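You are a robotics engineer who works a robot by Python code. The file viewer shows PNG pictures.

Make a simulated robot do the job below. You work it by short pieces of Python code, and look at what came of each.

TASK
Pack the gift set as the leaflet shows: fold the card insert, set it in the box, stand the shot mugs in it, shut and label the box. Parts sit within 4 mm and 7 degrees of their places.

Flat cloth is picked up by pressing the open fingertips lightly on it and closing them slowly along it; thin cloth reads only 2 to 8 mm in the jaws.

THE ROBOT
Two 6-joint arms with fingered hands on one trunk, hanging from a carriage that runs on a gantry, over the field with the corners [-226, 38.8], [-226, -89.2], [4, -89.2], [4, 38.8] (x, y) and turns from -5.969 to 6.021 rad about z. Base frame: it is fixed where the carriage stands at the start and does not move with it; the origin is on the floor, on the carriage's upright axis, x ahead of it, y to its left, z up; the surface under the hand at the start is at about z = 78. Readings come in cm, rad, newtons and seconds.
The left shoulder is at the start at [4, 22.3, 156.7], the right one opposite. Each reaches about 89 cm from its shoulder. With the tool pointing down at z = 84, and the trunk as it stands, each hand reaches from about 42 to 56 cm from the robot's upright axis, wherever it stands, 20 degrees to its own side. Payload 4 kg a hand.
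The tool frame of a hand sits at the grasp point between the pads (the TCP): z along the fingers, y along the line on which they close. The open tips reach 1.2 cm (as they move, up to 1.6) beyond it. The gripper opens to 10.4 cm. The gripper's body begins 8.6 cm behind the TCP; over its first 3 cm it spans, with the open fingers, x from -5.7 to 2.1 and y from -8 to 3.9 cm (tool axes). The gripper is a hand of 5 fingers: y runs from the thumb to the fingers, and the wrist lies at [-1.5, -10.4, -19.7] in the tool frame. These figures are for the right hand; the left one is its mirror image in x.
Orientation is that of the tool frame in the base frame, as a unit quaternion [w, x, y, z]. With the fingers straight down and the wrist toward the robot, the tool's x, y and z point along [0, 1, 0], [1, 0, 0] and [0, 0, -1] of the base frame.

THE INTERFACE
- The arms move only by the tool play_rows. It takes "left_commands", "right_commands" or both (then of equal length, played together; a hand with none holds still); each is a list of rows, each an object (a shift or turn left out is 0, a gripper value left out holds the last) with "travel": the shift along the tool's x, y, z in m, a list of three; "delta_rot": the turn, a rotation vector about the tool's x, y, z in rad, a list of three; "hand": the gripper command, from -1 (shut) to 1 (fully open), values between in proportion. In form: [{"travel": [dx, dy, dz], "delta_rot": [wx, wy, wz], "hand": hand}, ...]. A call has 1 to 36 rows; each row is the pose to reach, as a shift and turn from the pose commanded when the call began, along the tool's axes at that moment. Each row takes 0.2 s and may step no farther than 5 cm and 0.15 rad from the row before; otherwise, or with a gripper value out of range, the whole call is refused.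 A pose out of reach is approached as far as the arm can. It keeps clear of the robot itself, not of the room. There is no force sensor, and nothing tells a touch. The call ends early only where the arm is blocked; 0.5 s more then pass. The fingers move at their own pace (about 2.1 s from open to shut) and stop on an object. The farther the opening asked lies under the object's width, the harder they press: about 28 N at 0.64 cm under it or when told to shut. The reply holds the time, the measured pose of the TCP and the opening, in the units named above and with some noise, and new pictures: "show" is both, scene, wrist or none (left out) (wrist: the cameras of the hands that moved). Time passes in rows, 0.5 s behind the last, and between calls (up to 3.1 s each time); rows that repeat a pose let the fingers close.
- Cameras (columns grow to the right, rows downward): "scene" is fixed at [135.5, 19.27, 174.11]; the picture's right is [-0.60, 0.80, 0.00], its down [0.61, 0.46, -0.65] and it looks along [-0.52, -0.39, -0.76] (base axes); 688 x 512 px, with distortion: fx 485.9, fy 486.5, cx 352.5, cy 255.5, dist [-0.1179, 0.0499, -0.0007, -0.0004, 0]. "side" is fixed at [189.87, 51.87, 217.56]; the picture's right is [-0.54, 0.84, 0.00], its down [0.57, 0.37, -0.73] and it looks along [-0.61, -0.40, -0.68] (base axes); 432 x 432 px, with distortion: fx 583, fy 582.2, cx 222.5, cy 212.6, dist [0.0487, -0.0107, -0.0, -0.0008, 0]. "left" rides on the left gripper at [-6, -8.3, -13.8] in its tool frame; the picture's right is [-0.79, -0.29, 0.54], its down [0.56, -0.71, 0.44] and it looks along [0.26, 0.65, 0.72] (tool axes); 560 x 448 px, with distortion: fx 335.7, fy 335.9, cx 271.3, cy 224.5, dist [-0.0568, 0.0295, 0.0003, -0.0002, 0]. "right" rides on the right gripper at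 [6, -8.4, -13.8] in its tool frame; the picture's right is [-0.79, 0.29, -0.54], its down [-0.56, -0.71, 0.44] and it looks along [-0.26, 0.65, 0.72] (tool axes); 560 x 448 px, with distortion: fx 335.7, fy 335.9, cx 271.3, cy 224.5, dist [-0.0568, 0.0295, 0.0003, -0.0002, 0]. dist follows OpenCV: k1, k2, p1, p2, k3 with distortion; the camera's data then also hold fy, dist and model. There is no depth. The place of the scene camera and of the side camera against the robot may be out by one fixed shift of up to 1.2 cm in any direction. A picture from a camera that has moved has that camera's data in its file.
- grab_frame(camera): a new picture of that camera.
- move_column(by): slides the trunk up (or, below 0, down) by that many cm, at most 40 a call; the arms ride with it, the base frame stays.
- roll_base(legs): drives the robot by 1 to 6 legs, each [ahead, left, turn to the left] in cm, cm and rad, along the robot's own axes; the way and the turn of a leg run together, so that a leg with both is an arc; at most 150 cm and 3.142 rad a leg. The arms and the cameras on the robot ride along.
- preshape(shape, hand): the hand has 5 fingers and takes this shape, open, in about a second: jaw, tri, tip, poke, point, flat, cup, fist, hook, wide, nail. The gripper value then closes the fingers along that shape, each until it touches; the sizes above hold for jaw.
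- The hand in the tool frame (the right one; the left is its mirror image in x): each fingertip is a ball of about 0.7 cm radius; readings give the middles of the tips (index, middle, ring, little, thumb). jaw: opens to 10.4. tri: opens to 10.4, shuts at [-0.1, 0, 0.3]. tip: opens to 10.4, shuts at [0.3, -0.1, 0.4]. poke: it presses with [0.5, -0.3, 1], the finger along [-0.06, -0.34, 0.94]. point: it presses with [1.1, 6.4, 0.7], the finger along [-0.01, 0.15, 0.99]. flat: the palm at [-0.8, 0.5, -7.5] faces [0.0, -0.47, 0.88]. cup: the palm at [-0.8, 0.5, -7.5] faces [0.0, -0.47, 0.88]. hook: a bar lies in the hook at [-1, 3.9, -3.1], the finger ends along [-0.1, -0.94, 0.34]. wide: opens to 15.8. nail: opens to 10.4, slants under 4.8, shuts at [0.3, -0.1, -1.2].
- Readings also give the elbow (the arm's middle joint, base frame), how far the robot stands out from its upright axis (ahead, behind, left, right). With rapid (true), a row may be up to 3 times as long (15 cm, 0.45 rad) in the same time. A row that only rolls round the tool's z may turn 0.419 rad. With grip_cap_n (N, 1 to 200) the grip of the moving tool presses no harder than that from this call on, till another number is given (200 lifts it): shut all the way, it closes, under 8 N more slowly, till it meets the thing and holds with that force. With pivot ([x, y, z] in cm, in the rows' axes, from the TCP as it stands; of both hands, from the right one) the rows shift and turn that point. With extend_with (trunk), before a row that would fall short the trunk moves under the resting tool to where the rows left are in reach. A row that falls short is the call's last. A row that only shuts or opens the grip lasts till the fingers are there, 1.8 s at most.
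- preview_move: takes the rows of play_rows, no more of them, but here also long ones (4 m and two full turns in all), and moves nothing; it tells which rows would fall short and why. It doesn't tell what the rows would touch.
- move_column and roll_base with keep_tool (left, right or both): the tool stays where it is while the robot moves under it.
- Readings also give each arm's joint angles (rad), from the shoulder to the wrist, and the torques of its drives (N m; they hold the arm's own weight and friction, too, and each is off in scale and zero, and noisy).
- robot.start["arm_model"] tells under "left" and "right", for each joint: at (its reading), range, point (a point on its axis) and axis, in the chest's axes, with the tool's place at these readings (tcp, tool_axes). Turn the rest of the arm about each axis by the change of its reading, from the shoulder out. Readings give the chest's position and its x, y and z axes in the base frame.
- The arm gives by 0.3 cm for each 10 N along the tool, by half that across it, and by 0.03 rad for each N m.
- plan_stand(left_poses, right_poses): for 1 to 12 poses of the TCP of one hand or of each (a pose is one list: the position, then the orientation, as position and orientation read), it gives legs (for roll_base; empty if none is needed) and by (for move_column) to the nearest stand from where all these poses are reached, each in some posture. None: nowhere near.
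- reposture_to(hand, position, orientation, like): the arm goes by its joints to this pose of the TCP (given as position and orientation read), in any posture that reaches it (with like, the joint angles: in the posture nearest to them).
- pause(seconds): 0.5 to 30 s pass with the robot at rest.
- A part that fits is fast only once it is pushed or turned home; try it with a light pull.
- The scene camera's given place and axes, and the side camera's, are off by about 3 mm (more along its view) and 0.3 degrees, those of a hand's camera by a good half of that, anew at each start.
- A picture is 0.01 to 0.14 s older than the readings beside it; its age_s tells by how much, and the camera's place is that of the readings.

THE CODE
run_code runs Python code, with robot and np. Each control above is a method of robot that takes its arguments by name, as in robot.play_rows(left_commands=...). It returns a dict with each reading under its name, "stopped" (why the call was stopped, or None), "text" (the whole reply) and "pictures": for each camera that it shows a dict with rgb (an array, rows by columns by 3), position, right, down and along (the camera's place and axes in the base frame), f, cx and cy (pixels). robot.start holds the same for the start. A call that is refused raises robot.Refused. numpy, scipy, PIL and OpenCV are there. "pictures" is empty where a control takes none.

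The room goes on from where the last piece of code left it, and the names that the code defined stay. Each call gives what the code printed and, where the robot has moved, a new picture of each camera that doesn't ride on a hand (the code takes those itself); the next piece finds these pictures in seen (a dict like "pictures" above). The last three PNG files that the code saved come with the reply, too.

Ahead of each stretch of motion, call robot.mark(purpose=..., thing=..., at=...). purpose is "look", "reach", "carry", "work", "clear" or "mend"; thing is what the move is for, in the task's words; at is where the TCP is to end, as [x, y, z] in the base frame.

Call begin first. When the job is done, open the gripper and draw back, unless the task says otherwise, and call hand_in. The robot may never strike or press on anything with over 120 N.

Request:
begin()

```text
The code runs in /workdir/runs/start0.
time: 0.0
left_position: [62.21, -0.92, 101.92]
left_orientation: [0.001, 0.707, 0.707, 0.0]
left_finger_gap: 10.37
left_shape: jaw
left_fingertips: [[-1.1, 5.75, 0.32], [1.02, 5.9, 0.39], [3.15, 5.87, -0.06], [5.44, 5.48, -1.78], [-0.05, -5.82, 0.19]]
left_joint angles: [0.538, -0.279, 0.0, 0.869, 2.749, 0.796, -2.89]
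left_joint torques: [15.53, -6.83, 1.72, 8.35, 0.86, -1.26, 0.15]
left_elbow: [23.5, 12.9, 130.17]
right_position: [50.21, -37.66, 110.13]
right_orientation: [0.0, 0.706, 0.708, 0.0]
right_finger_gap: 10.37
right_shape: jaw
right_fingertips: [[1.09, 5.83, 0.31], [-1.0, 5.85, 0.42], [-3.08, 5.86, -0.01], [-5.51, 5.53, -1.77], [0.05, -5.92, 0.15]]
right_joint angles: [0.052, 0.353, 0.0, 1.784, 0.314, -1.178, 0.079]
right_joint torques: [10.91, 5.91, -0.14, 8.55, -0.93, 0.67, 0.09]
right_elbow: [8.72, -34.06, 124.75]
trunk travel left (down, up): [-74.0, 6.0]
robot x, y, heading: [0.1, -0.35, -0.0]
stands out: [69.9, 9.4, 29.2, 43.9]
chest position: [-0.04, 0.03, 156.77]
chest axes: [[1.0, 0.0, 0.0], [0.0, 1.0, 0.0], [0.0, 0.0, 1.0]]
at 0 s; pictures: scene, side
```

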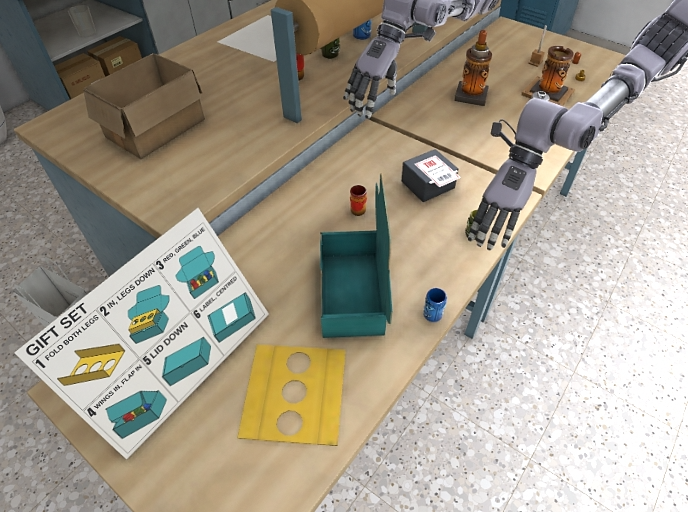

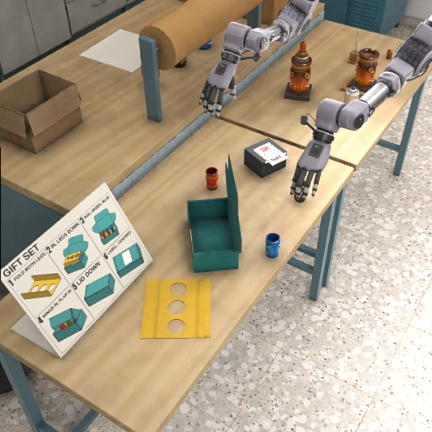

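```python
import numpy as np, cv2, json
from PIL import Image
S=robot.start
print(S.keys())
for k,v in S.items():
    if k not in('pictures','text'): print(k,v)
for c,p in S['pictures'].items():
    print(c,{k:v for k,v in p.items() if k!='rgb'})
def crop(img,x0,y0,x1,y1,s,name):
    im=Image.fromarray(img[y0:y1,x0:x1]).resize((int((x1-x0)*s),int((y1-y0)*s)),Image.LANCZOS); im.save(name)
sc=S['pictures']['scene']['rgb']
crop(sc,0,195,280,470,4,'a.png')
L=robot.grab_frame(camera='left'); R=robot.grab_frame(camera='right')
print(L.keys())
```

```text
dict_keys(['stopped', 'text', 'time', 'left_position', 'left_orientation', 'left_finger_gap', 'left_shape', 'left_fingertips', 'left_joint angles', 'left_joint torques', 'left_elbow', 'right_position', 'right_orientation', 'right_finger_gap', 'right_shape', 'right_fingertips', 'right_joint angles', 'right_joint torques', 'right_elbow', 'trunk travel left (down, up)', 'robot x, y, heading', 'stands out', 'chest position', 'chest axes', 'pictures', 'arm_model'])
stopped None
time 0.0
left_position [62.21, -0.92, 101.92]
left_orientation [0.001, 0.707, 0.707, 0.0]
left_finger_gap 10.37
left_shape jaw
left_fingertips [[-1.1, 5.75, 0.32], [1.02, 5.9, 0.39], [3.15, 5.87, -0.06], [5.44, 5.48, -1.78], [-0.05, -5.82, 0.19]]
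left_joint angles [0.538, -0.279, 0.0, 0.869, 2.749, 0.796, -2.89]
left_joint torques [15.53, -6.83, 1.72, 8.35, 0.86, -1.26, 0.15]
left_elbow [23.5, 12.9, 130.17]
right_position [50.21, -37.66, 110.13]
right_orientation [0.0, 0.706, 0.708, 0.0]
right_finger_gap 10.37
right_shape jaw
right_fingertips [[1.09, 5.83, 0.31], [-1.0, 5.85, 0.42], [-3.08, 5.86, -0.01], [-5.51, 5.53, -1.77], [0.05, -5.92, 0.15]]
right_joint angles [0.052, 0.353, 0.0, 1.784, 0.314, -1.178, 0.079]
right_joint torques [10.91, 5.91, -0.14, 8.55, -0.93, 0.67, 0.09]
right_elbow [8.72, -34.06, 124.75]
trunk travel left (down, up) [-74.0, 6.0]
robot x, y, heading [0.1, -0.35, -0.0]
stands out [69.9, 9.4, 29.2, 43.9]
chest position [-0.04, 0.03, 156.77]
chest axes [[1.0, 0.0, 0.0], [0.0, 1.0, 0.0], [0.0, 0.0, 1.0]]
arm_model {'left': {'at': [0.53739, -0.27908, 0.0, 0.86865, 2.7482, 0.79552, -2.88974], 'range': [[-1.15192, 2.96706], [-0.40143, 2.56563], [0.0, 0.0], [0.03491, 2.51327], [-2.86234, 2.86234], [-2.00713, 2.00713], [-3.00197, 3.00197]], 'point': [[4.0, 15.24, 0.0], [4.0, 22.3, 0.0], [9.08, 19.46, -8.52], [23.53, 12.82, -26.87], [32.61, 10.43, -31.19], [51.82, 0.63, -35.12], [55.13, 0.63, -39.52]], 'axis': [[0.0, -1.0, 0.0], [0.8591, 0.0, 0.5118], [0.0, 0.0, 0.0], [-0.141, -0.9613, 0.2366], [-0.9737, 0.1779, 0.1427], [0.1989, 0.9685, 0.1499], [-0.6018, 0.0, 0.7986]], 'slides': [False, False, False, False, False, False, False], 'tcp': [62.26, -0.87, -54.85], 'tool_axes': [[-0.0001, 1.0, 0.0], [1.0, 0.0001, 0.0], [0.0, 0.0, -1.0]]}, 'right': {'at': [0.05201, 0.35186, 0.0, 1.7839, 0.31398, -1.17862, 0.07854], 'range': [[-1.15192, 2.96706], [-0.40143, 2.56563], [0.0, 0.0], [0.03491, 2.51327], [-2.86234, 2.86234], [-2.00713, 2.00713], [-3.00197, 3.00197]], 'point': [[4.0, -15.23, 0.0], [4.0, -22.3, 0.0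], [4.5, -25.86, -9.68], [8.7, -34.16, -32.1], [19.03, -34.46, -32.38], [39.71, -39.17, -26.85], [43.02, -39.17, -31.24]], 'axis': [[0.0, -1.0, 0.0], [-0.9987, 0.0, -0.0519], [0.0, 0.0, 0.0], [-0.0179, -0.9387, 0.3442], [0.9658, 0.0729, 0.249], [0.0629, -0.9969, 0.0477], [0.6018, -0.0002, -0.7987]], 'slides': [False, False, False, False, False, False, False], 'tcp': [50.15, -37.67, -46.58], 'tool_axes': [[-0.0003, 1.0, -0.0005], [1.0, 0.0003, -0.0001], [-0.0001, -0.0005, -1.0]]}}
scene {'position': array([135.5 ,  19.27, 174.11]), 'right': array([-0.6018,  0.7986,  0.    ]), 'down': array([ 0.6083,  0.4584, -0.6479]), 'along': array([-0.5175, -0.3899, -0.7617]), 'f': 485.9, 'cx': 352.5, 'cy': 255.5, 'fy': 486.5, 'dist': array([-0.1179,  0.0499, -0.0007, -0.0004,  0.    ]), 'model': 'radial', 'age_s': 0.123}
right {'position': array([ 41.76, -31.42, 123.98]), 'right': array([ 0.2888, -0.7894,  0.5416]), 'down': array([-0.7072, -0.5572, -0.4351]), 'along': array([ 0.6453, -0.2573, -0.7193]), 'f': 335.7, 'cx': 271.3, 'cy': 224.5, 'fy': 335.9, 'dist': array([-0.0568,  0.0295,  0.0003, -0.0002,  0.    ]), 'model': 'radial', 'age_s': 0.023}
left {'position': array([ 53.99,  -6.8 , 115.67]), 'right': array([-0.2895, -0.788 , -0.5433]), 'down': array([-0.7047,  0.5596, -0.4361]), 'along': array([ 0.6477,  0.2567, -0.7173]), 'f': 335.7, 'cx': 271.3, 'cy': 224.5, 'fy': 335.9, 'dist': array([-0.0568,  0.0295,  0.0003, -0.0002,  0.    ]), 'model': 'radial', 'age_s': 0.031}
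side {'position': array([189.87,  51.87, 217.56]), 'right': array([-0.5434,  0.8395,  0.    ]), 'down': array([ 0.574 ,  0.3716, -0.7297]), 'along': array([-0.6126, -0.3965, -0.6838]), 'f': 583.0, 'cx': 222.5, 'cy': 212.6, 'fy': 582.2, 'dist': array([ 0.0487, -0.0107, -0.    , -0.0008,  0.    ]), 'model': 'radial', 'age_s': 0.093}
dict_keys(['stopped', 'text', 'taken', 'pictures'])
at 0 s; pictures: a.png
```

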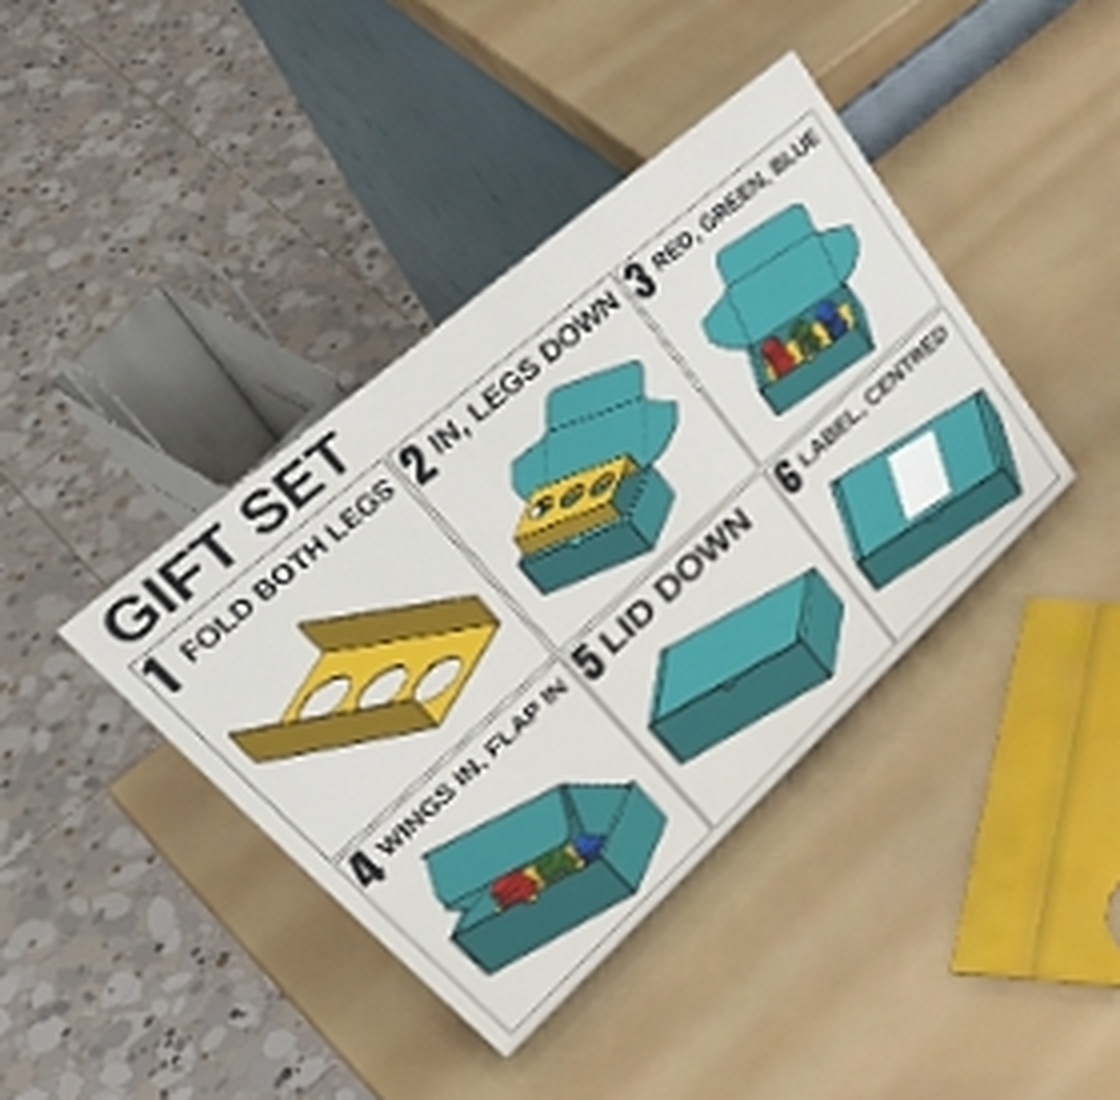

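```python
def sv(p,name,s=2):
    im=Image.fromarray(p['rgb']); im.resize((int(im.width*s),int(im.height*s)),Image.LANCZOS).save(name)
sv(L['pictures']['left'],'l.png'); sv(R['pictures']['right'],'r.png')
src=np.float32([[60,632],[793,52],[1076,474],[508,1056]])/4+np.float32([0,195])
H=cv2.getPerspectiveTransform(src,np.float32([[0,0],[1400,0],[1400,1000],[0,1000]]))
Image.fromarray(cv2.warpPerspective(sc,H,(1400,1000),flags=cv2.INTER_LANCZOS4)).save('a.png')
```

```text
at 0 s; pictures: l.png, r.png, a.png
```

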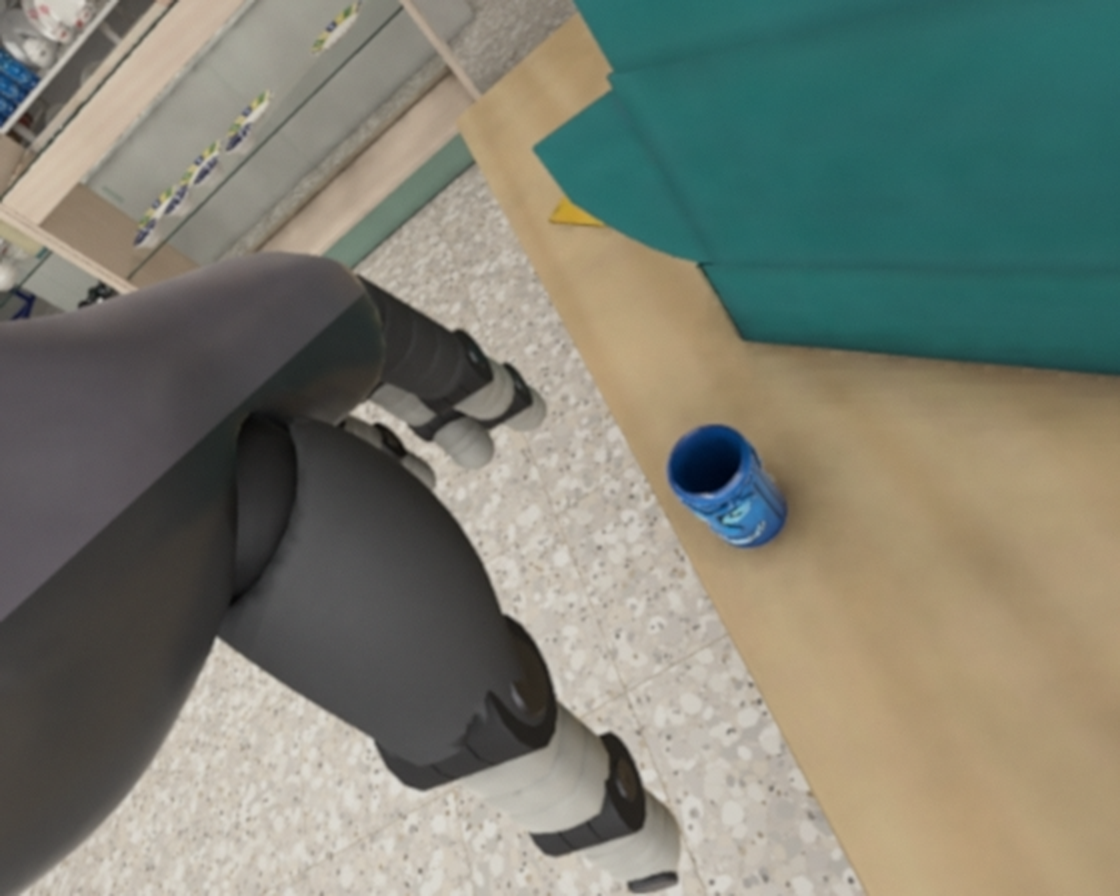

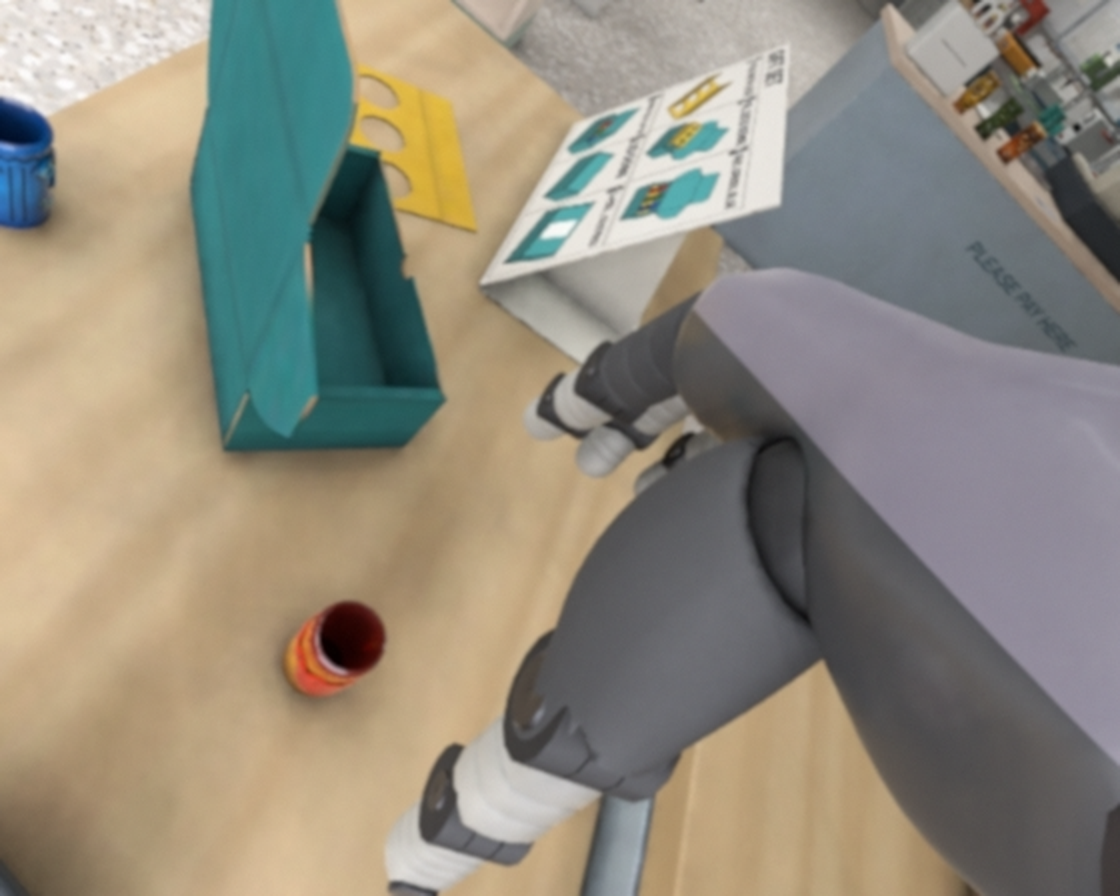

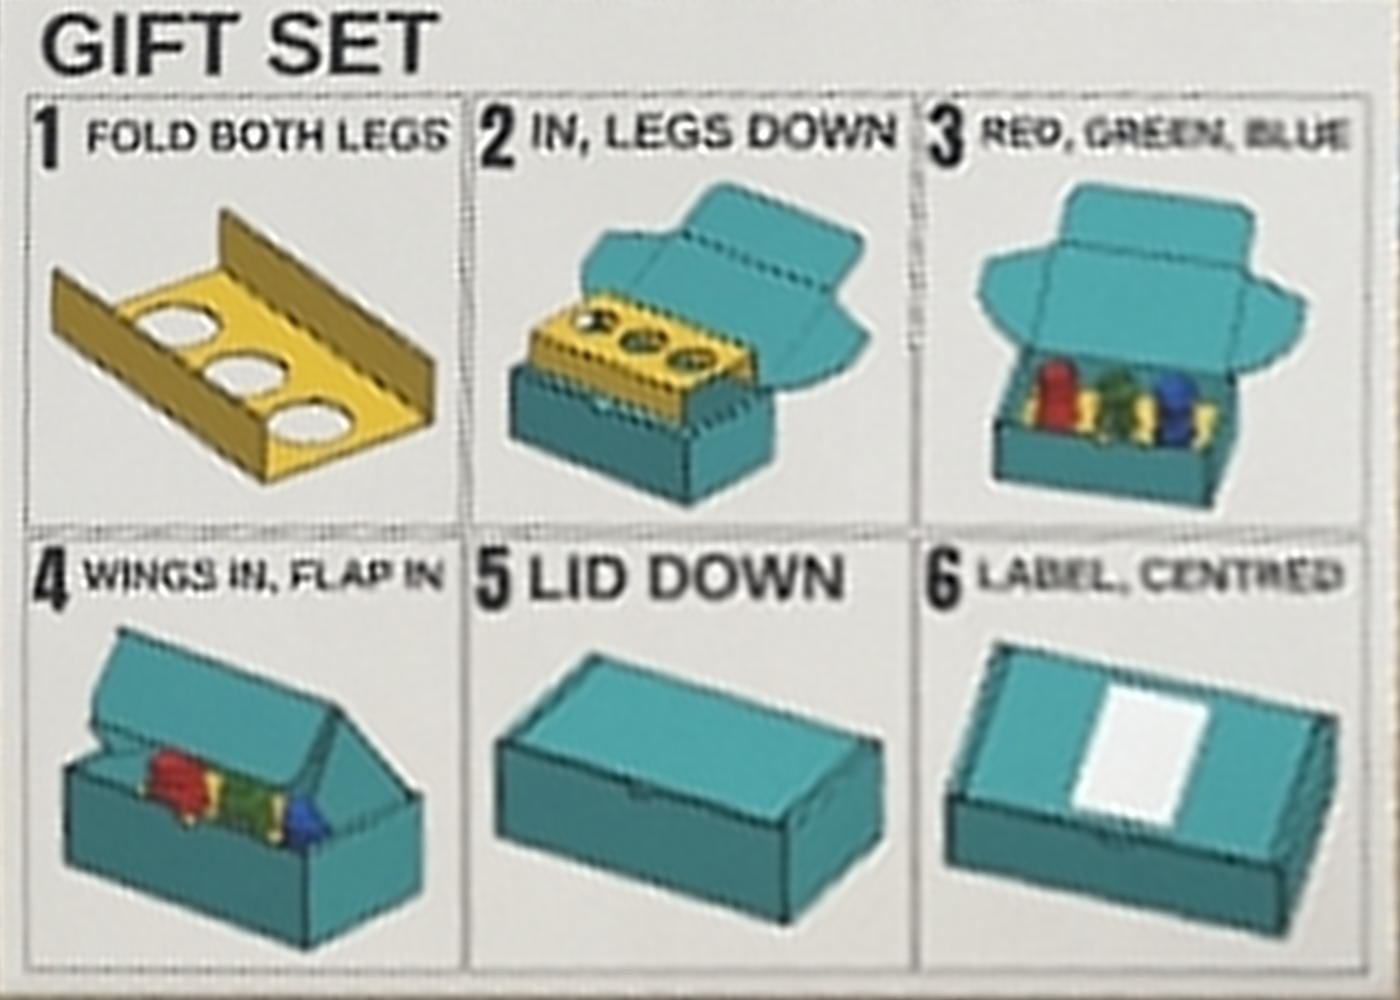

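```python
from scipy.spatial.transform import Rotation as Rot, Slerp
from scipy.optimize import least_squares
np.set_printoptions(precision=2,suppress=True,linewidth=150)
def Kof(p): return np.array([[p['f'],0,p['cx']],[0,p['fy'],p['cy']],[0,0,1.]])
def Rof(p): return np.array([p['right'],p['down'],p['along']],float)
def ray(p,uv):
    n=cv2.undistortPointsIter(np.array(uv,float).reshape(-1,1,2),Kof(p),np.array(p['dist'],float),None,None,(cv2.TERM_CRITERIA_COUNT,50,0)).reshape(-1,2)
    d=np.c_[n,np.ones(len(n))]@Rof(p); d/=np.linalg.norm(d,axis=1)[:,None]
    return d if np.ndim(uv)>1 else d[0]
def onz(p,uv,z):
    d=ray(p,uv); o=np.array(p['position'])
    t=(z-o[2])/d[...,2]
    return o+d*np.asarray(t)[...,None]
def proj(p,X):
    X=np.array(X,float); c=(X.reshape(-1,3)-p['position'])@Rof(p).T
    x=c[:,0]/c[:,2];y=c[:,1]/c[:,2];r2=x*x+y*y;k1,k2,p1,p2,k3=p['dist']
    f=1+k1*r2+k2*r2*r2+k3*r2**3
    xd=x*f+2*p1*x*y+p2*(r2+2*x*x); yd=y*f+p1*(r2+2*y*y)+2*p2*x*y
    uv=np.c_[p['f']*xd+p['cx'],p['fy']*yd+p['cy']]
    uv[c[:,2]<=0.1]=-1e4
    return uv.reshape(X.shape[:-1]+(2,))
def tri(*obs):
    A=np.zeros((3,3));b=np.zeros(3)
    for p,uv in obs:
        d=ray(p,uv);M=np.eye(3)-np.outer(d,d);A+=M;b+=M@p['position']
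    X=np.linalg.solve(A,b)
    return X,[np.round(proj(p,X)-uv,1) for p,uv in obs]
def grab(c,n=1):
    ps=[robot.grab_frame(camera=c)['pictures'][c] for i in range(n)]
    p=dict(ps[-1]); p['rgb']=np.mean([q['rgb'].astype(float) for q in ps],0).round().astype(np.uint8)
    if n>1:
        for k in('position','right','down','along'): p[k]=np.mean([q[k] for q in ps],0)
    return p
def zoom(p,x0,y0,x1,y1,s,name=None,pts=None,lines=None,step=10,gain=1.0):
    img=p['rgb']
    M=np.array([[1/s,0,x0],[0,1/s,y0]],float)
    im=cv2.warpAffine(img,M,(int((x1-x0)*s),int((y1-y0)*s)),flags=cv2.INTER_CUBIC|cv2.WARP_INVERSE_MAP)
    if gain!=1: im=(255*(im/255.)**(1/gain)).astype(np.uint8)
    im=np.ascontiguousarray(im)
    for x in range(int(np.ceil(x0/step)*step),int(x1),step):
        X=int((x-x0)*s);cv2.line(im,(X,0),(X,8),(255,0,0),1);cv2.putText(im,str(x),(X+2,18),0,0.35,(255,0,0),1)
    for y in range(int(np.ceil(y0/step)*step),int(y1),step):
        Y=int((y-y0)*s);cv2.line(im,(0,Y),(8,Y),(255,0,0),1);cv2.putText(im,str(y),(10,Y+4),0,0.35,(255,0,0),1)
    if pts is not None:
        for uv in proj(p,np.array(pts).reshape(-1,3)):
            cv2.circle(im,(int((uv[0]-x0)*s),int((uv[1]-y0)*s)),3,(255,0,255),1)
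    if lines is not None:
        for ln in lines:
            ln=np.array(ln,float); Q=np.concatenate([np.linspace(a,b,8) for a,b in zip(ln[:-1],ln[1:])])
            uv=(proj(p,Q)-[x0,y0])*s
            if np.abs(uv).max()<1e4: cv2.polylines(im,[np.int32(uv*16)],False,(255,0,255),1,cv2.LINE_AA,4)
    if name: Image.fromarray(im).save(name)
    return im
def ortho(p,x0,x1,y0,y1,z,s,name=None,step=5):
    # picture: right=+x, up=+y
    xs=x0+np.arange(int((x1-x0)*s))/s; ys=y1-np.arange(int((y1-y0)*s))/s
    X,Y=np.meshgrid(xs,ys); uv=proj(p,np.stack([X,Y,np.full_like(X,z)],-1)).astype(np.float32)
    im=cv2.remap(p['rgb'],uv[...,0],uv[...,1],cv2.INTER_CUBIC)
    for x in range(int(np.ceil(x0/step)*step),int(x1),step):
        for y in range(int(np.ceil(y0/step)*step),int(y1),step):
            cv2.drawMarker(im,(int((x-x0)*s),int((y1-y)*s)),(255,0,0),cv2.MARKER_CROSS,5,1)
        cv2.putText(im,str(x),(int((x-x0)*s),12),0,0.4,(255,0,0),1)
    for y in range(int(np.ceil(y0/step)*step),int(y1),step): cv2.putText(im,str(y),(0,int((y1-y)*s)),0,0.4,(255,0,0),1)
    if name: Image.fromarray(im).save(name)
    return im
P0={c:grab(c,6) for c in('scene','side','left','right')}
ortho(P0['scene'],10,150,-70,20,78,9,'a.png',10)
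zoom(P0['scene'],225,140,515,460,4,'b.png',step=20)
zoom(P0['side'],130,130,330,350,6,'c.png',step=20)
```

```text
at 0 s; pictures: a.png, b.png, c.png
```

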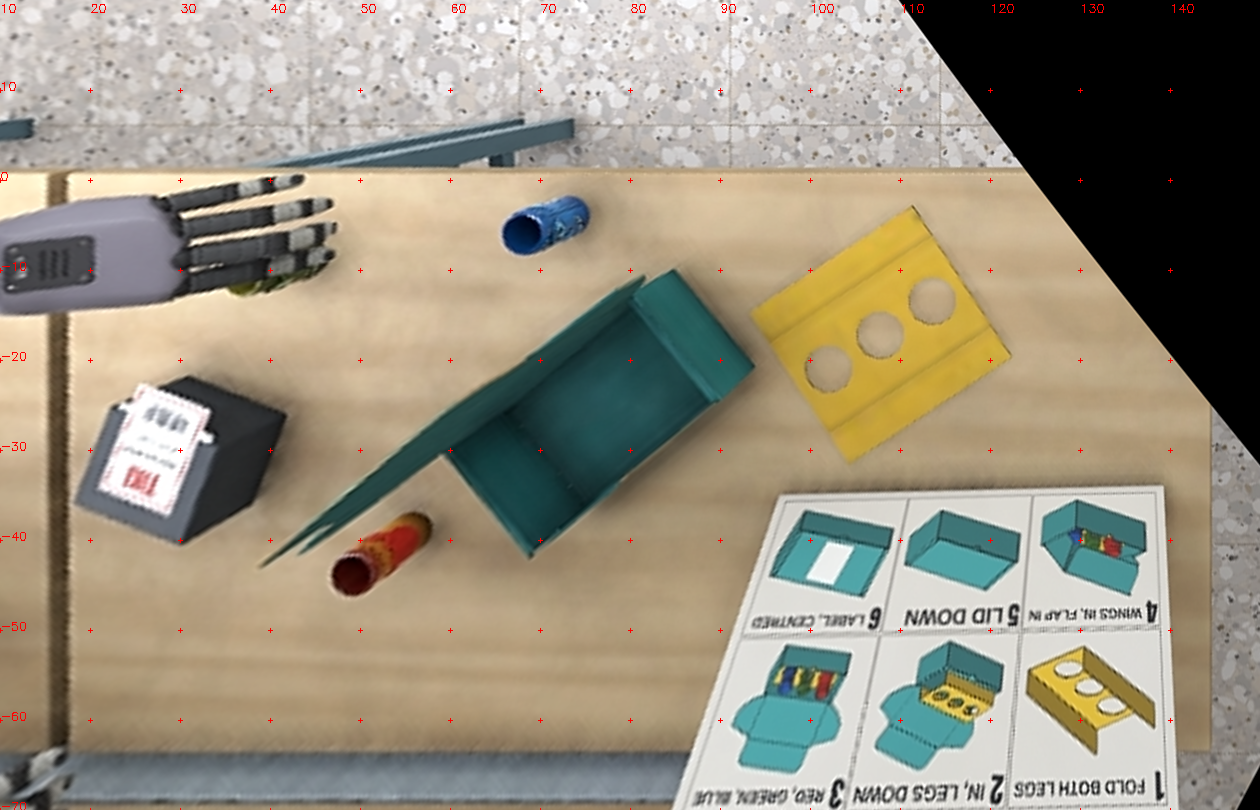

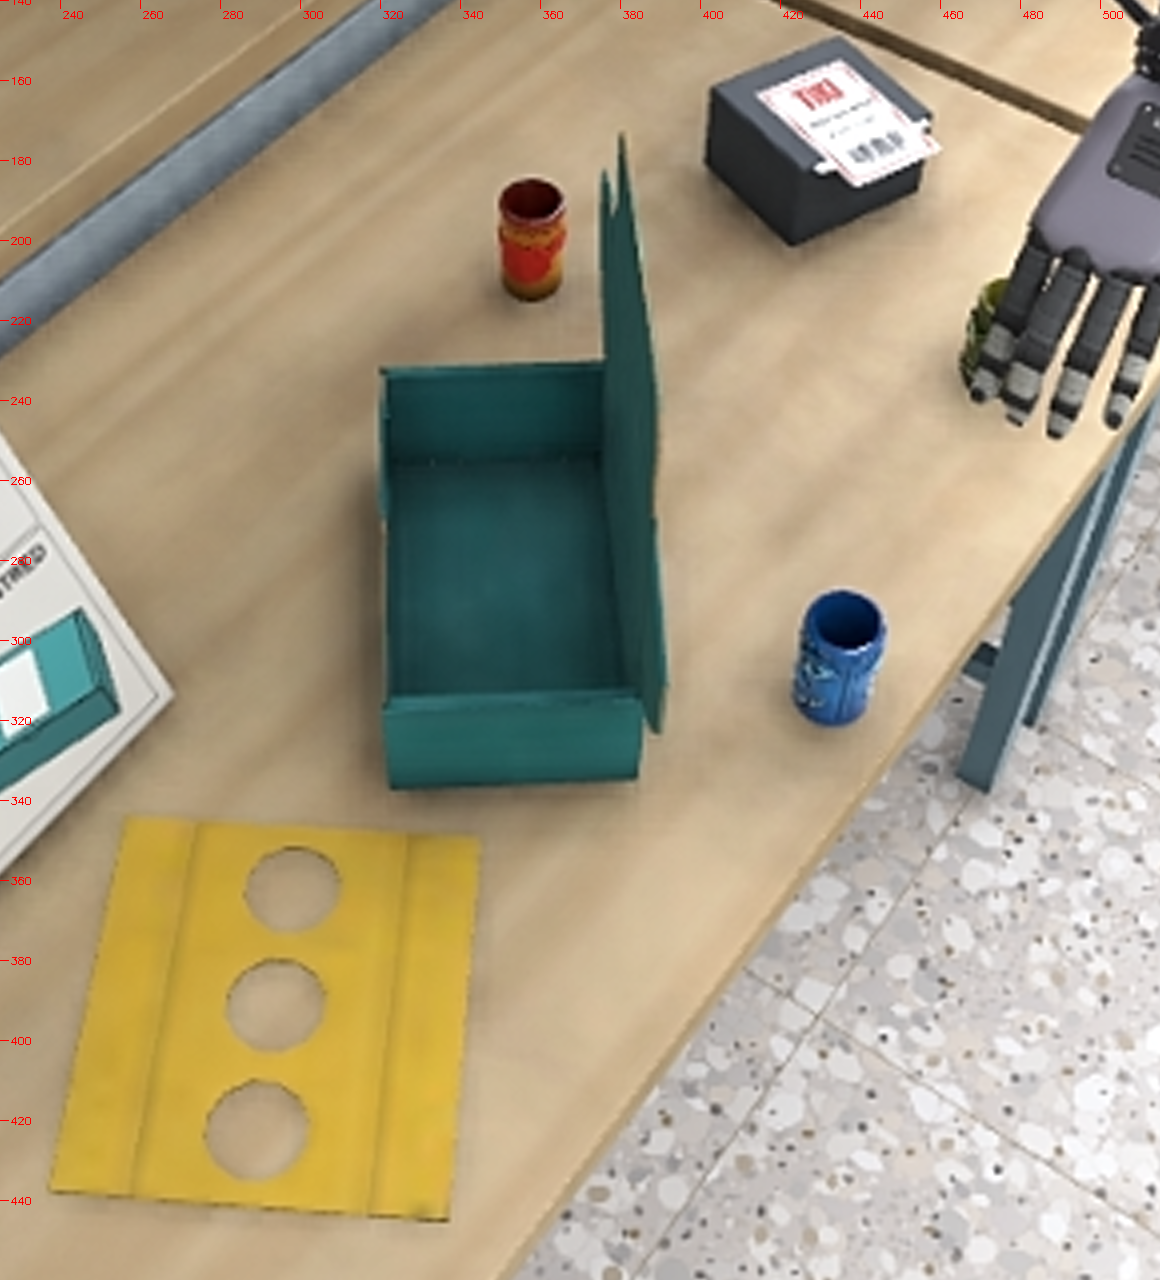

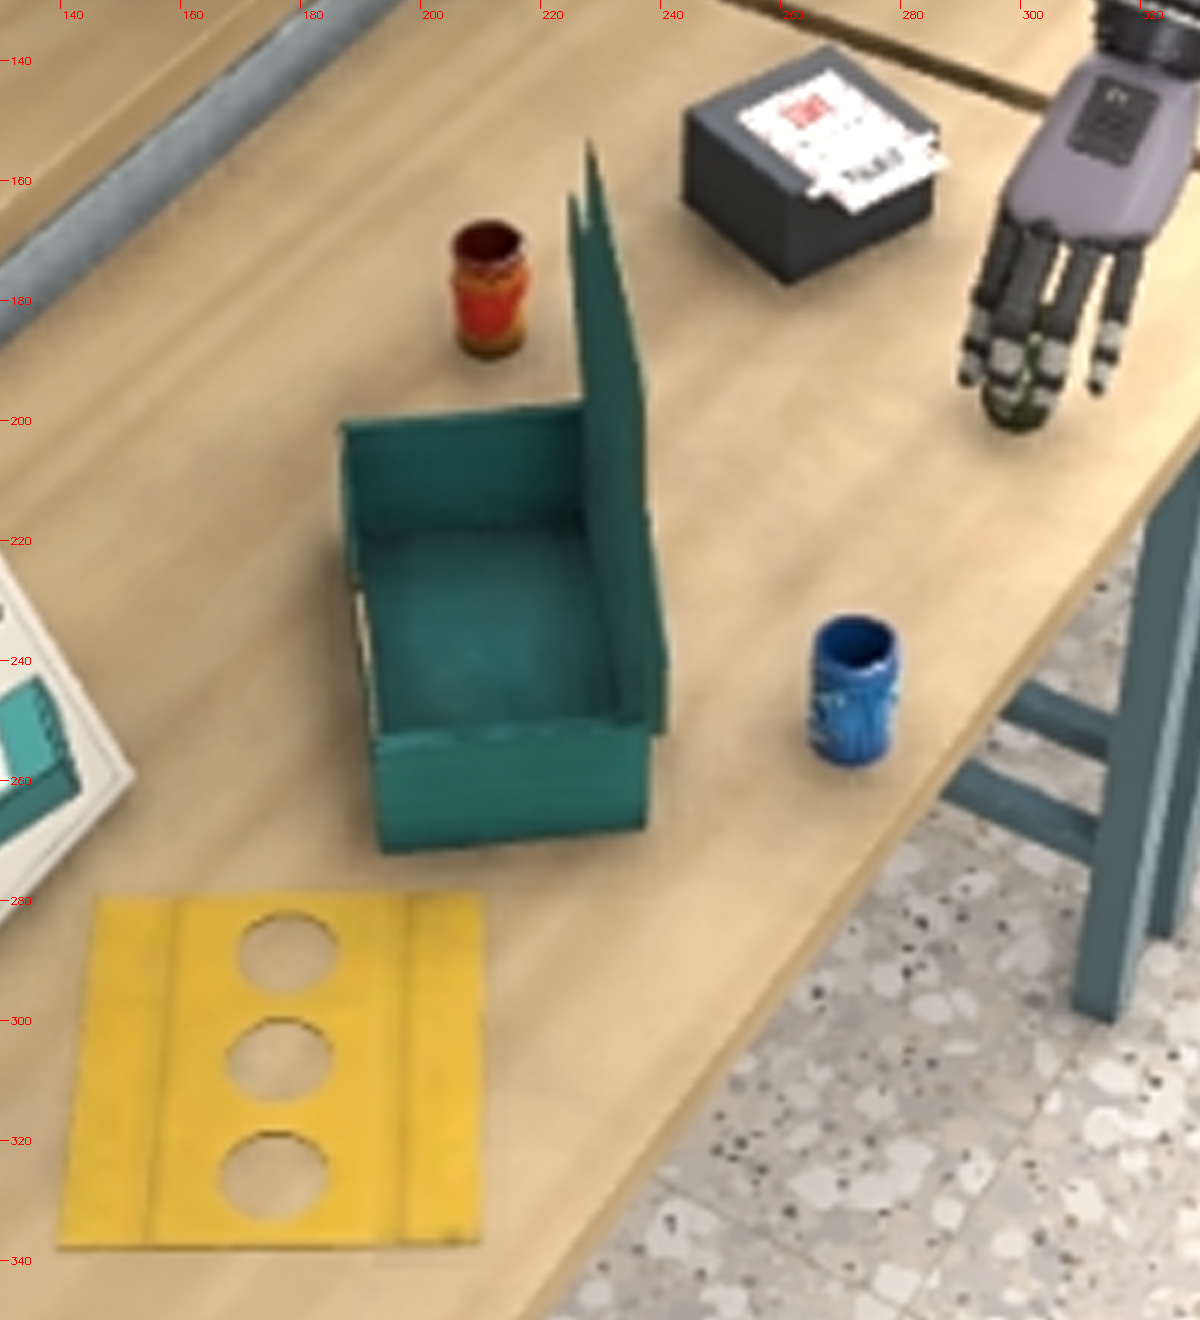

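```python
qd=[0,0.7071,0.7071,0]
for pos in ([108,-17,82],[95,-20,82],[80,-22,90],[120,-17,82],[56,-38,84],[35,-30,90]):
    for side in('left','right'):
        try:
            r=robot.plan_stand(**{side+'_poses':[pos+qd]}); print(pos,side,{k:v for k,v in r.items() if k not in('pictures',)})
        except Exception as e: print(pos,side,e)
r=robot.plan_stand(left_poses=[[105,-8,82]+qd],right_poses=[[110,-25,82]+qd]); print(r)
```

```text
[108, -17, 82] left {'stopped': None, 'text': 'legs: None\nby: None', 'legs': None, 'by': None}
[108, -17, 82] right {'stopped': None, 'text': 'legs: None\nby: None', 'legs': None, 'by': None}
[95, -20, 82] left {'stopped': None, 'text': 'legs: [[4.01, -22.5, 0.0], [0.0, 0.0, -1.047]]\nby: -50.0', 'legs': [[4.01, -22.5, 0.0], [0.0, 0.0, -1.047]], 'by': -50.0}
[95, -20, 82] right {'stopped': None, 'text': 'legs: [[4.02, -15.0, 0.0], [0.0, 0.0, 1.047]]\nby: -50.0', 'legs': [[4.02, -15.0, 0.0], [0.0, 0.0, 1.047]], 'by': -50.0}
[80, -22, 90] left {'stopped': None, 'text': 'legs: [[4.02, -7.5, 0.0], [0.0, 0.0, -1.047]]\nby: -30.0', 'legs': [[4.02, -7.5, 0.0], [0.0, 0.0, -1.047]], 'by': -30.0}
[80, -22, 90] right {'stopped': None, 'text': 'legs: [[4.02, 0.0, 0.0], [0.0, 0.0, 0.524]]\nby: -40.0', 'legs': [[4.02, 0.0, 0.0], [0.0, 0.0, 0.524]], 'by': -40.0}
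[120, -17, 82] left {'stopped': None, 'text': 'legs: None\nby: None', 'legs': None, 'by': None}
[120, -17, 82] right {'stopped': None, 'text': 'legs: None\nby: None', 'legs': None, 'by': None}
[56, -38, 84] left {'stopped': None, 'text': 'legs: [[0.0, -37.5, 0.0], [0.0, 0.0, -0.262]]\nby: -20.0', 'legs': [[0.0, -37.5, 0.0], [0.0, 0.0, -0.262]], 'by': -20.0}
[56, -38, 84] right {'stopped': None, 'text': 'legs: [[4.02, 0.0, 0.0]]\nby: -20.0', 'legs': [[4.02, 0.0, 0.0]], 'by': -20.0}
[35, -30, 90] left {'stopped': None, 'text': 'legs: [[0.0, -37.5, 0.0], [0.0, 0.0, -0.262]]\nby: 0.0', 'legs': [[0.0, -37.5, 0.0], [0.0, 0.0, -0.262]], 'by': 0.0}
[35, -30, 90] right {'stopped': None, 'text': 'legs: []\nby: 0.0', 'legs': [], 'by': 0.0}
{'stopped': None, 'text': 'legs: None\nby: None', 'legs': None, 'by': None, 'pictures': {}}
at 0 s; pictures: scene, side
```

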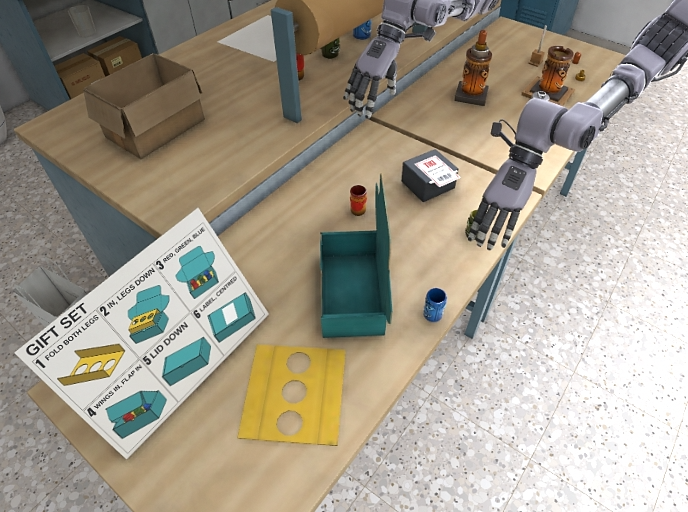

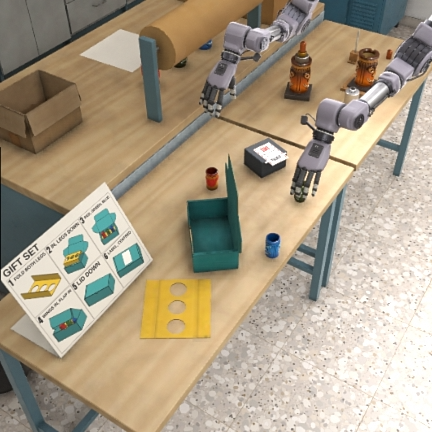

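```python
import time
zoom(P0['right'],80,0,250,240,6,'a.png',step=10,gain=1.3)
zoom(P0['left'],255,0,560,285,4,'b.png',step=20,gain=1.3)
zoom(P0['scene'],310,165,400,345,8,'c.png',step=10,gain=1.5)
```

```text
at 0 s; pictures: a.png, b.png, c.png
```

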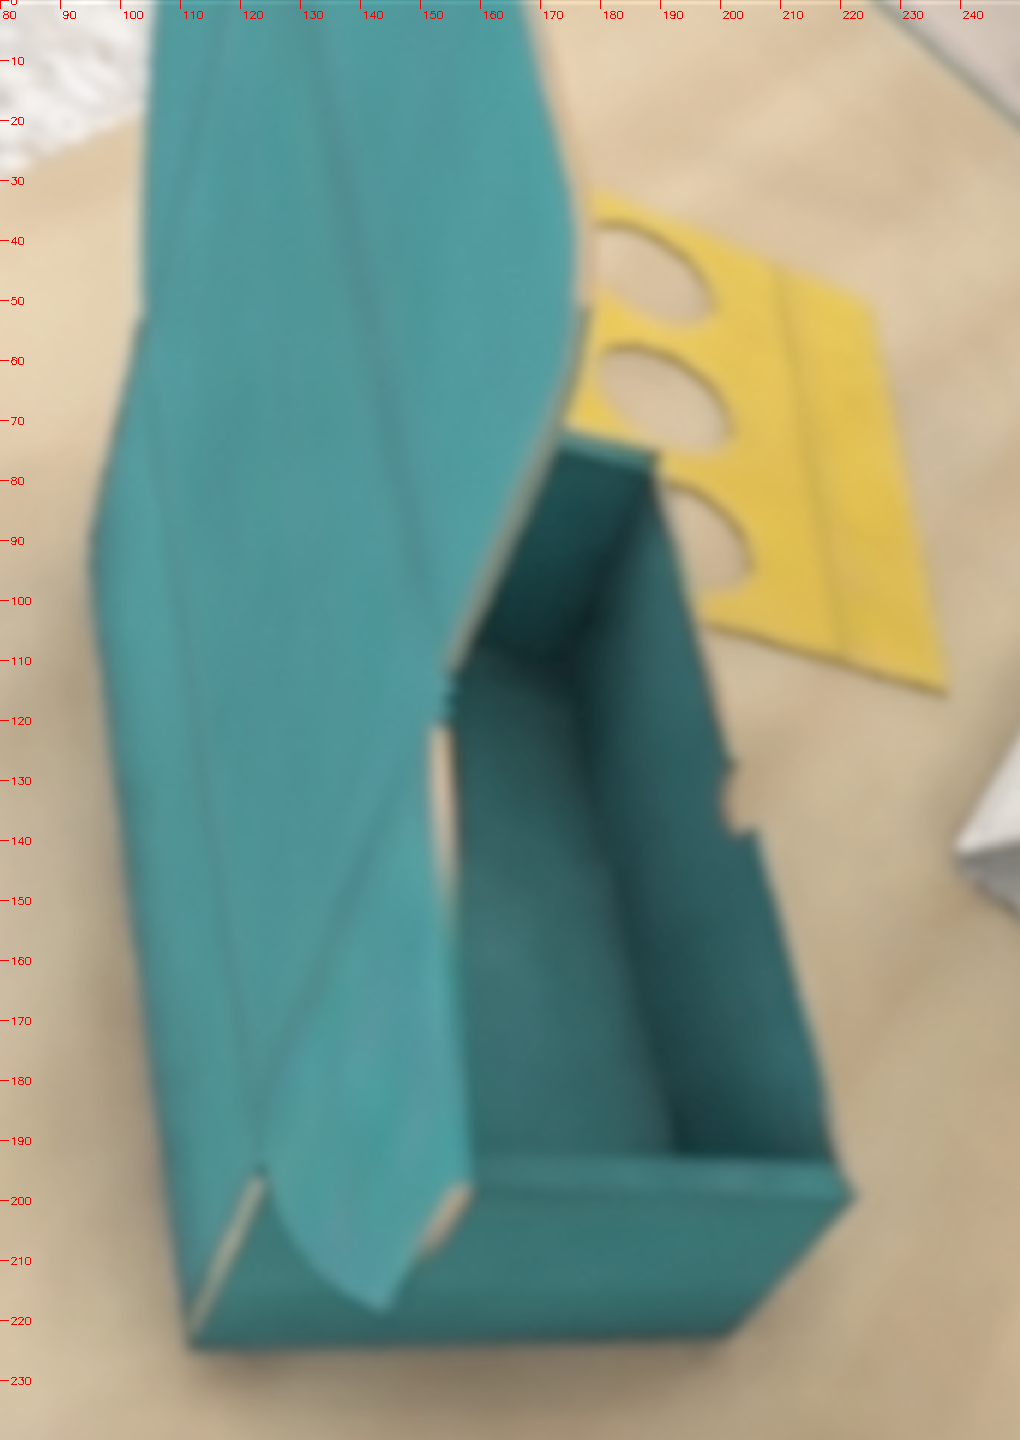

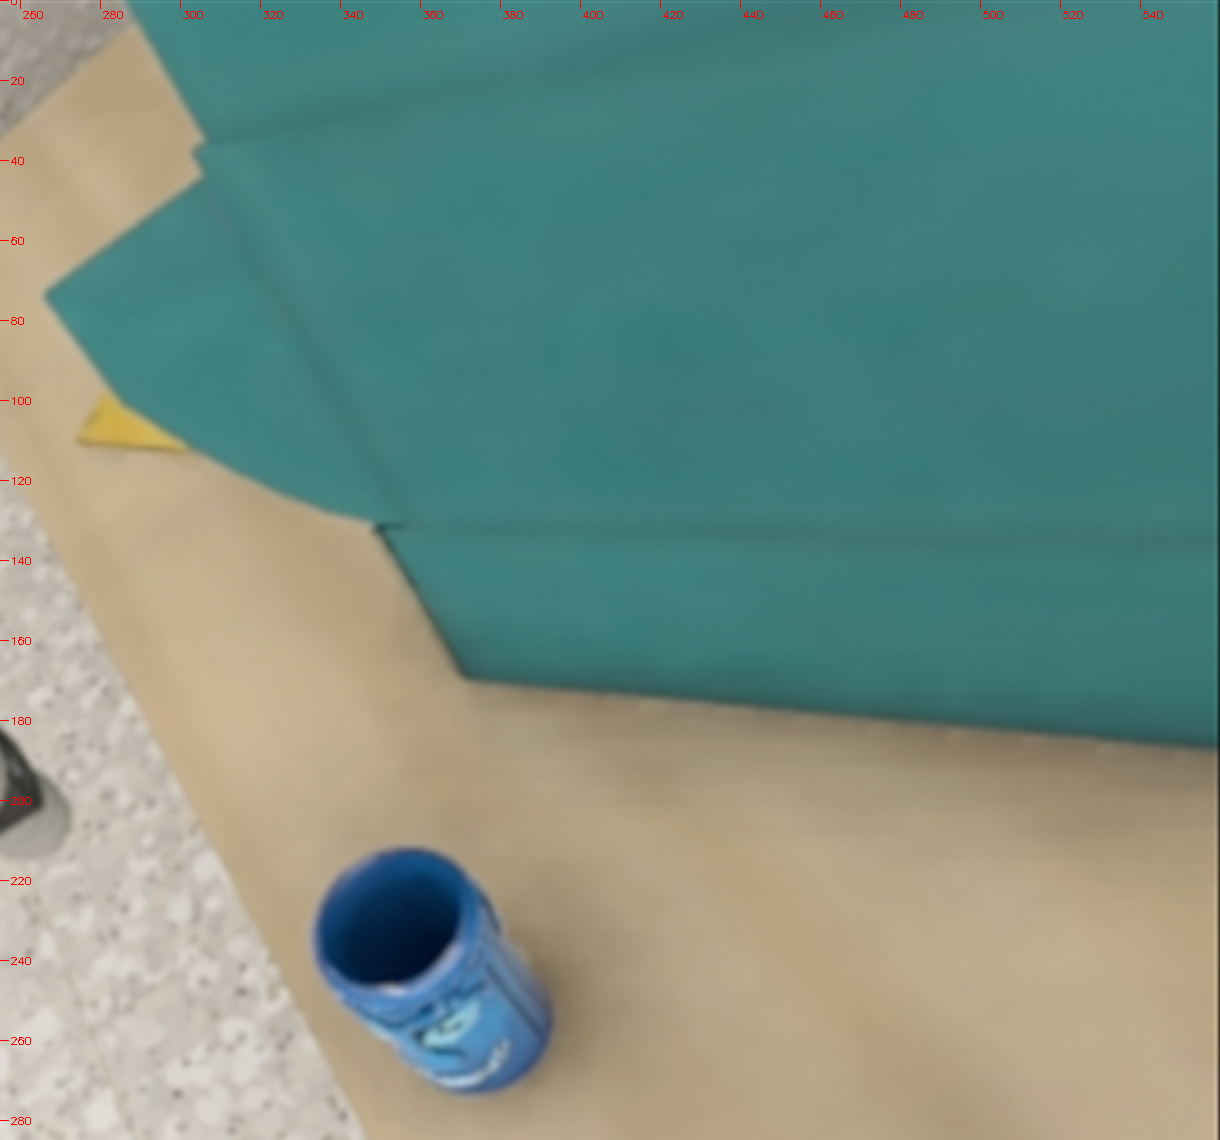

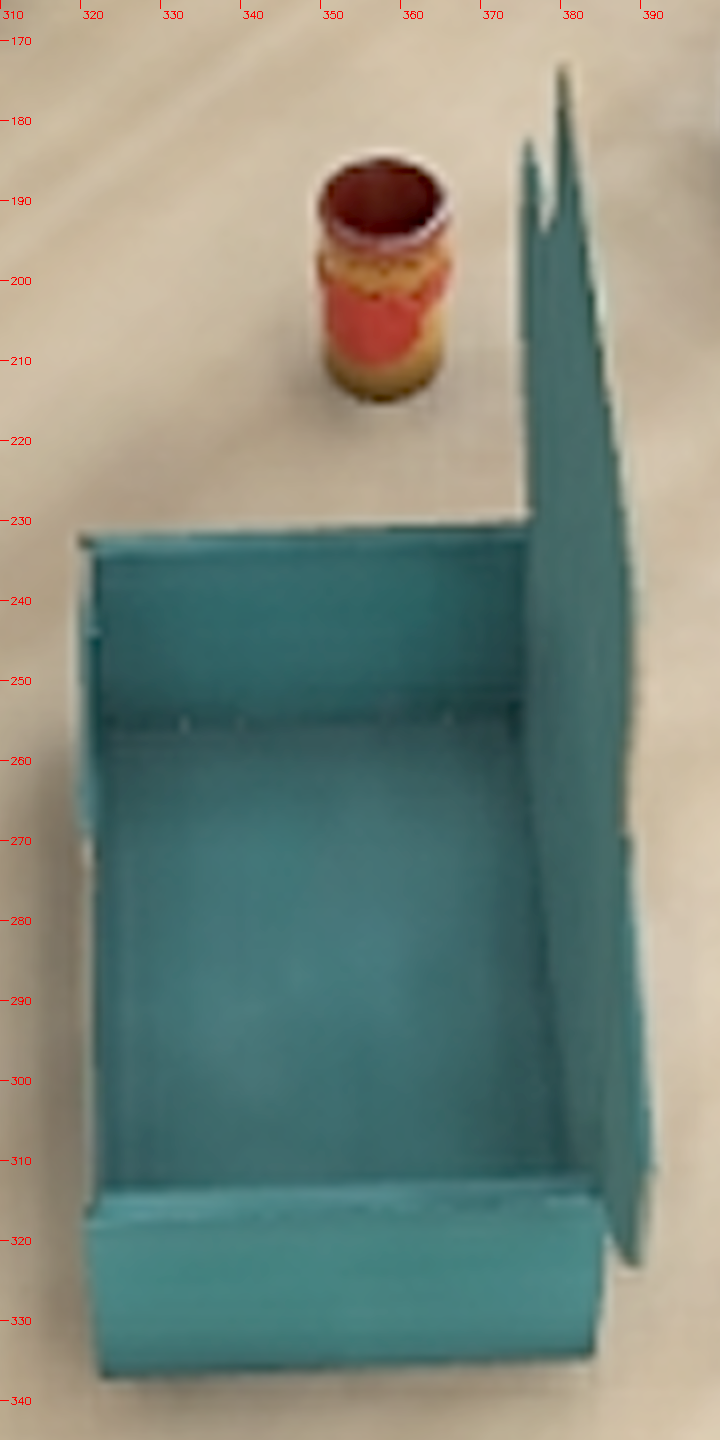

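```python
def adj(p,d):
    q=dict(p); q['position']=np.array(p['position'])+d[:3]; Rm=Rot.from_rotvec(d[3:6]).as_matrix()
    for k in('right','down','along'): q[k]=Rm@np.array(p[k])
    return q
def fr(cx,cy,a,z=0):
    T=np.eye(4);T[:3,:3]=Rot.from_euler('z',a).as_matrix();T[:3,3]=[cx,cy,z];return T
def tf(T,X): return np.array(X,float)@T[:3,:3].T+T[:3,3]
obs=[('scene','b',1,-1,0,322.3,337.2),('scene','b',1,1,0,384.3,334.6),('scene','b',1,-1,1,320.8,317.2),('scene','b',-1,-1,1,319.8,232),
('scene','i',-1,-1,0,256,344),('scene','i',-1,1,0,345,349.3),('scene','i',1,1,0,337.3,445.3),('scene','i',1,-1,0,237.5,437.5),
('side','b',1,-1,0,193.5,272.3),('side','b',1,1,0,237.8,268.2),('side','b',-1,-1,1,186.7,200.7),('side','b',1,-1,1,192,254.2),
('side','i',-1,-1,0,146,279.7),('side','i',-1,1,0,210.8,278.5),('side','i',1,1,0,210.2,337.2),('side','i',1,-1,0,139.3,338),
('right','b',-1,1,0,111.3,225.3),('right','b',-1,-1,0,201.2,223),('right','b',-1,-1,1,223,199.5),('right','b',1,1,0,94.7,92.5),('right','b',1,-1,1,190,75.3),
('right','i',-1,-1,0,238,116),('right','i',1,-1,0,225.3,50.8),
('left','b',1,1,0,370.8,169.8),('left','b',1,1,1,348.3,131.8),('left','i',1,1,0,274,110.8)]
cams=['scene','side','left','right']
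def unpack(x):
    sh=x[12:15];C={}
    for i,c in enumerate(cams):
        d=x[15+6*i:21+6*i].copy()
        if i<2:d[:3]+=sh
        C[c]=d
    return C
def res(x):
    zt,bx,by,ba,bl,bw,bh,ix,iy,ia,il,iw=x[:12]; C=unpack(x); r=[]
    for c,o,su,sv_,sz,u,v in obs:
        X=tf(fr(bx,by,ba,zt),[su*bl/2,sv_*bw/2,sz*bh]) if o=='b' else tf(fr(ix,iy,ia,zt),[su*il/2,sv_*iw/2,0.08])
        r+=list((proj(adj(P0[c],C[c]),X)-[u,v])/0.5)
    r+=list(x[12:15]/0.6)+[(zt-78)/0.4]
    for i in range(4):
        k=1 if i<2 else .6
        r+=list(x[15+6*i:18+6*i]/(0.25*k))+list(x[18+6*i:21+6*i]/(0.004*k))
    return r
x0=np.r_[78,80,-23,.63,23,13,8,108,-17,.58,21,20,np.zeros(27)]
f=least_squares(res,x0); x=f.x
sd=np.sqrt(np.diag(np.linalg.inv(f.jac.T@f.jac)))
for n,v,s in zip('zt,bx,by,ba,bl,bw,bh,ix,iy,ia,il,iw'.split(','),x,sd):print(n,round(v,3),round(s,3))
CAL=unpack(x); print({k:np.r_[v[:3],np.degrees(v[3:])] for k,v in CAL.items()})
print(np.array(f.fun[:2*len(obs)]).reshape(-1,2).T*.5)
A0={c:adj(P0[c],CAL[c]) for c in cams}
print('near wing tip',tri((A0['scene'],(376,182.3)),(A0['right'],(159,197.8)),(A0['side'],(225.3,162))))
TB=fr(x[1],x[2],x[3],x[0]); TI=fr(x[7],x[8],x[9],x[0]); iTB=np.linalg.inv(TB)
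print(tf(iTB,tri((A0['scene'],(376,182.3)),(A0['right'],(159,197.8)))[0]))
ortho(A0['scene'],90,126,-34,0,x[0]+.1,30,'a.png')
```

```text
zt 78.122 0.221
bx 79.878 0.185
by -23.25 0.137
ba 0.692 0.003
bl 24.808 0.115
bw 13.958 0.078
bh 8.242 0.074
ix 107.702 0.267
iy -17.134 0.157
ia 0.582 0.003
il 21.434 0.118
iw 19.982 0.108
{'scene': array([-0.22, -0.26, -0.7 , -0.07,  0.02, -0.07]), 'side': array([-0.05,  0.  , -0.64,  0.1 , -0.14, -0.12]), 'left': array([-0.16,  0.07, -0.18,  0.03,  0.14, -0.01]), 'right': array([ 0.17, -0.06,  0.2 , -0.05, -0.27, -0.01])}
[[ 0.09 -0.39 -0.31  0.17  0.49  0.21  0.09 -0.34  0.01 -0.09 -0.21  0.6  -0.09 -0.15  0.04 -0.06  0.05 -0.04 -0.02 -0.    0.24  0.33 -0.16  0.04
   0.03  0.1 ]
 [ 0.06  0.11  0.02  0.14 -0.01 -0.03 -0.41  0.11  0.03  0.1  -0.61  0.27 -0.27  0.39  0.11  0.03  0.02  0.44 -0.56  0.07  0.15 -0.16 -0.36  0.04
   0.37 -0.16]]
near wing tip (array([ 61.33, -29.75,  96.58]), [array([-0.4,  0.1]), array([-0.8, -0.1]), array([ 0.1, -0.2])])
[-18.45   6.86  18.51]
at 0 s; pictures: a.png
```

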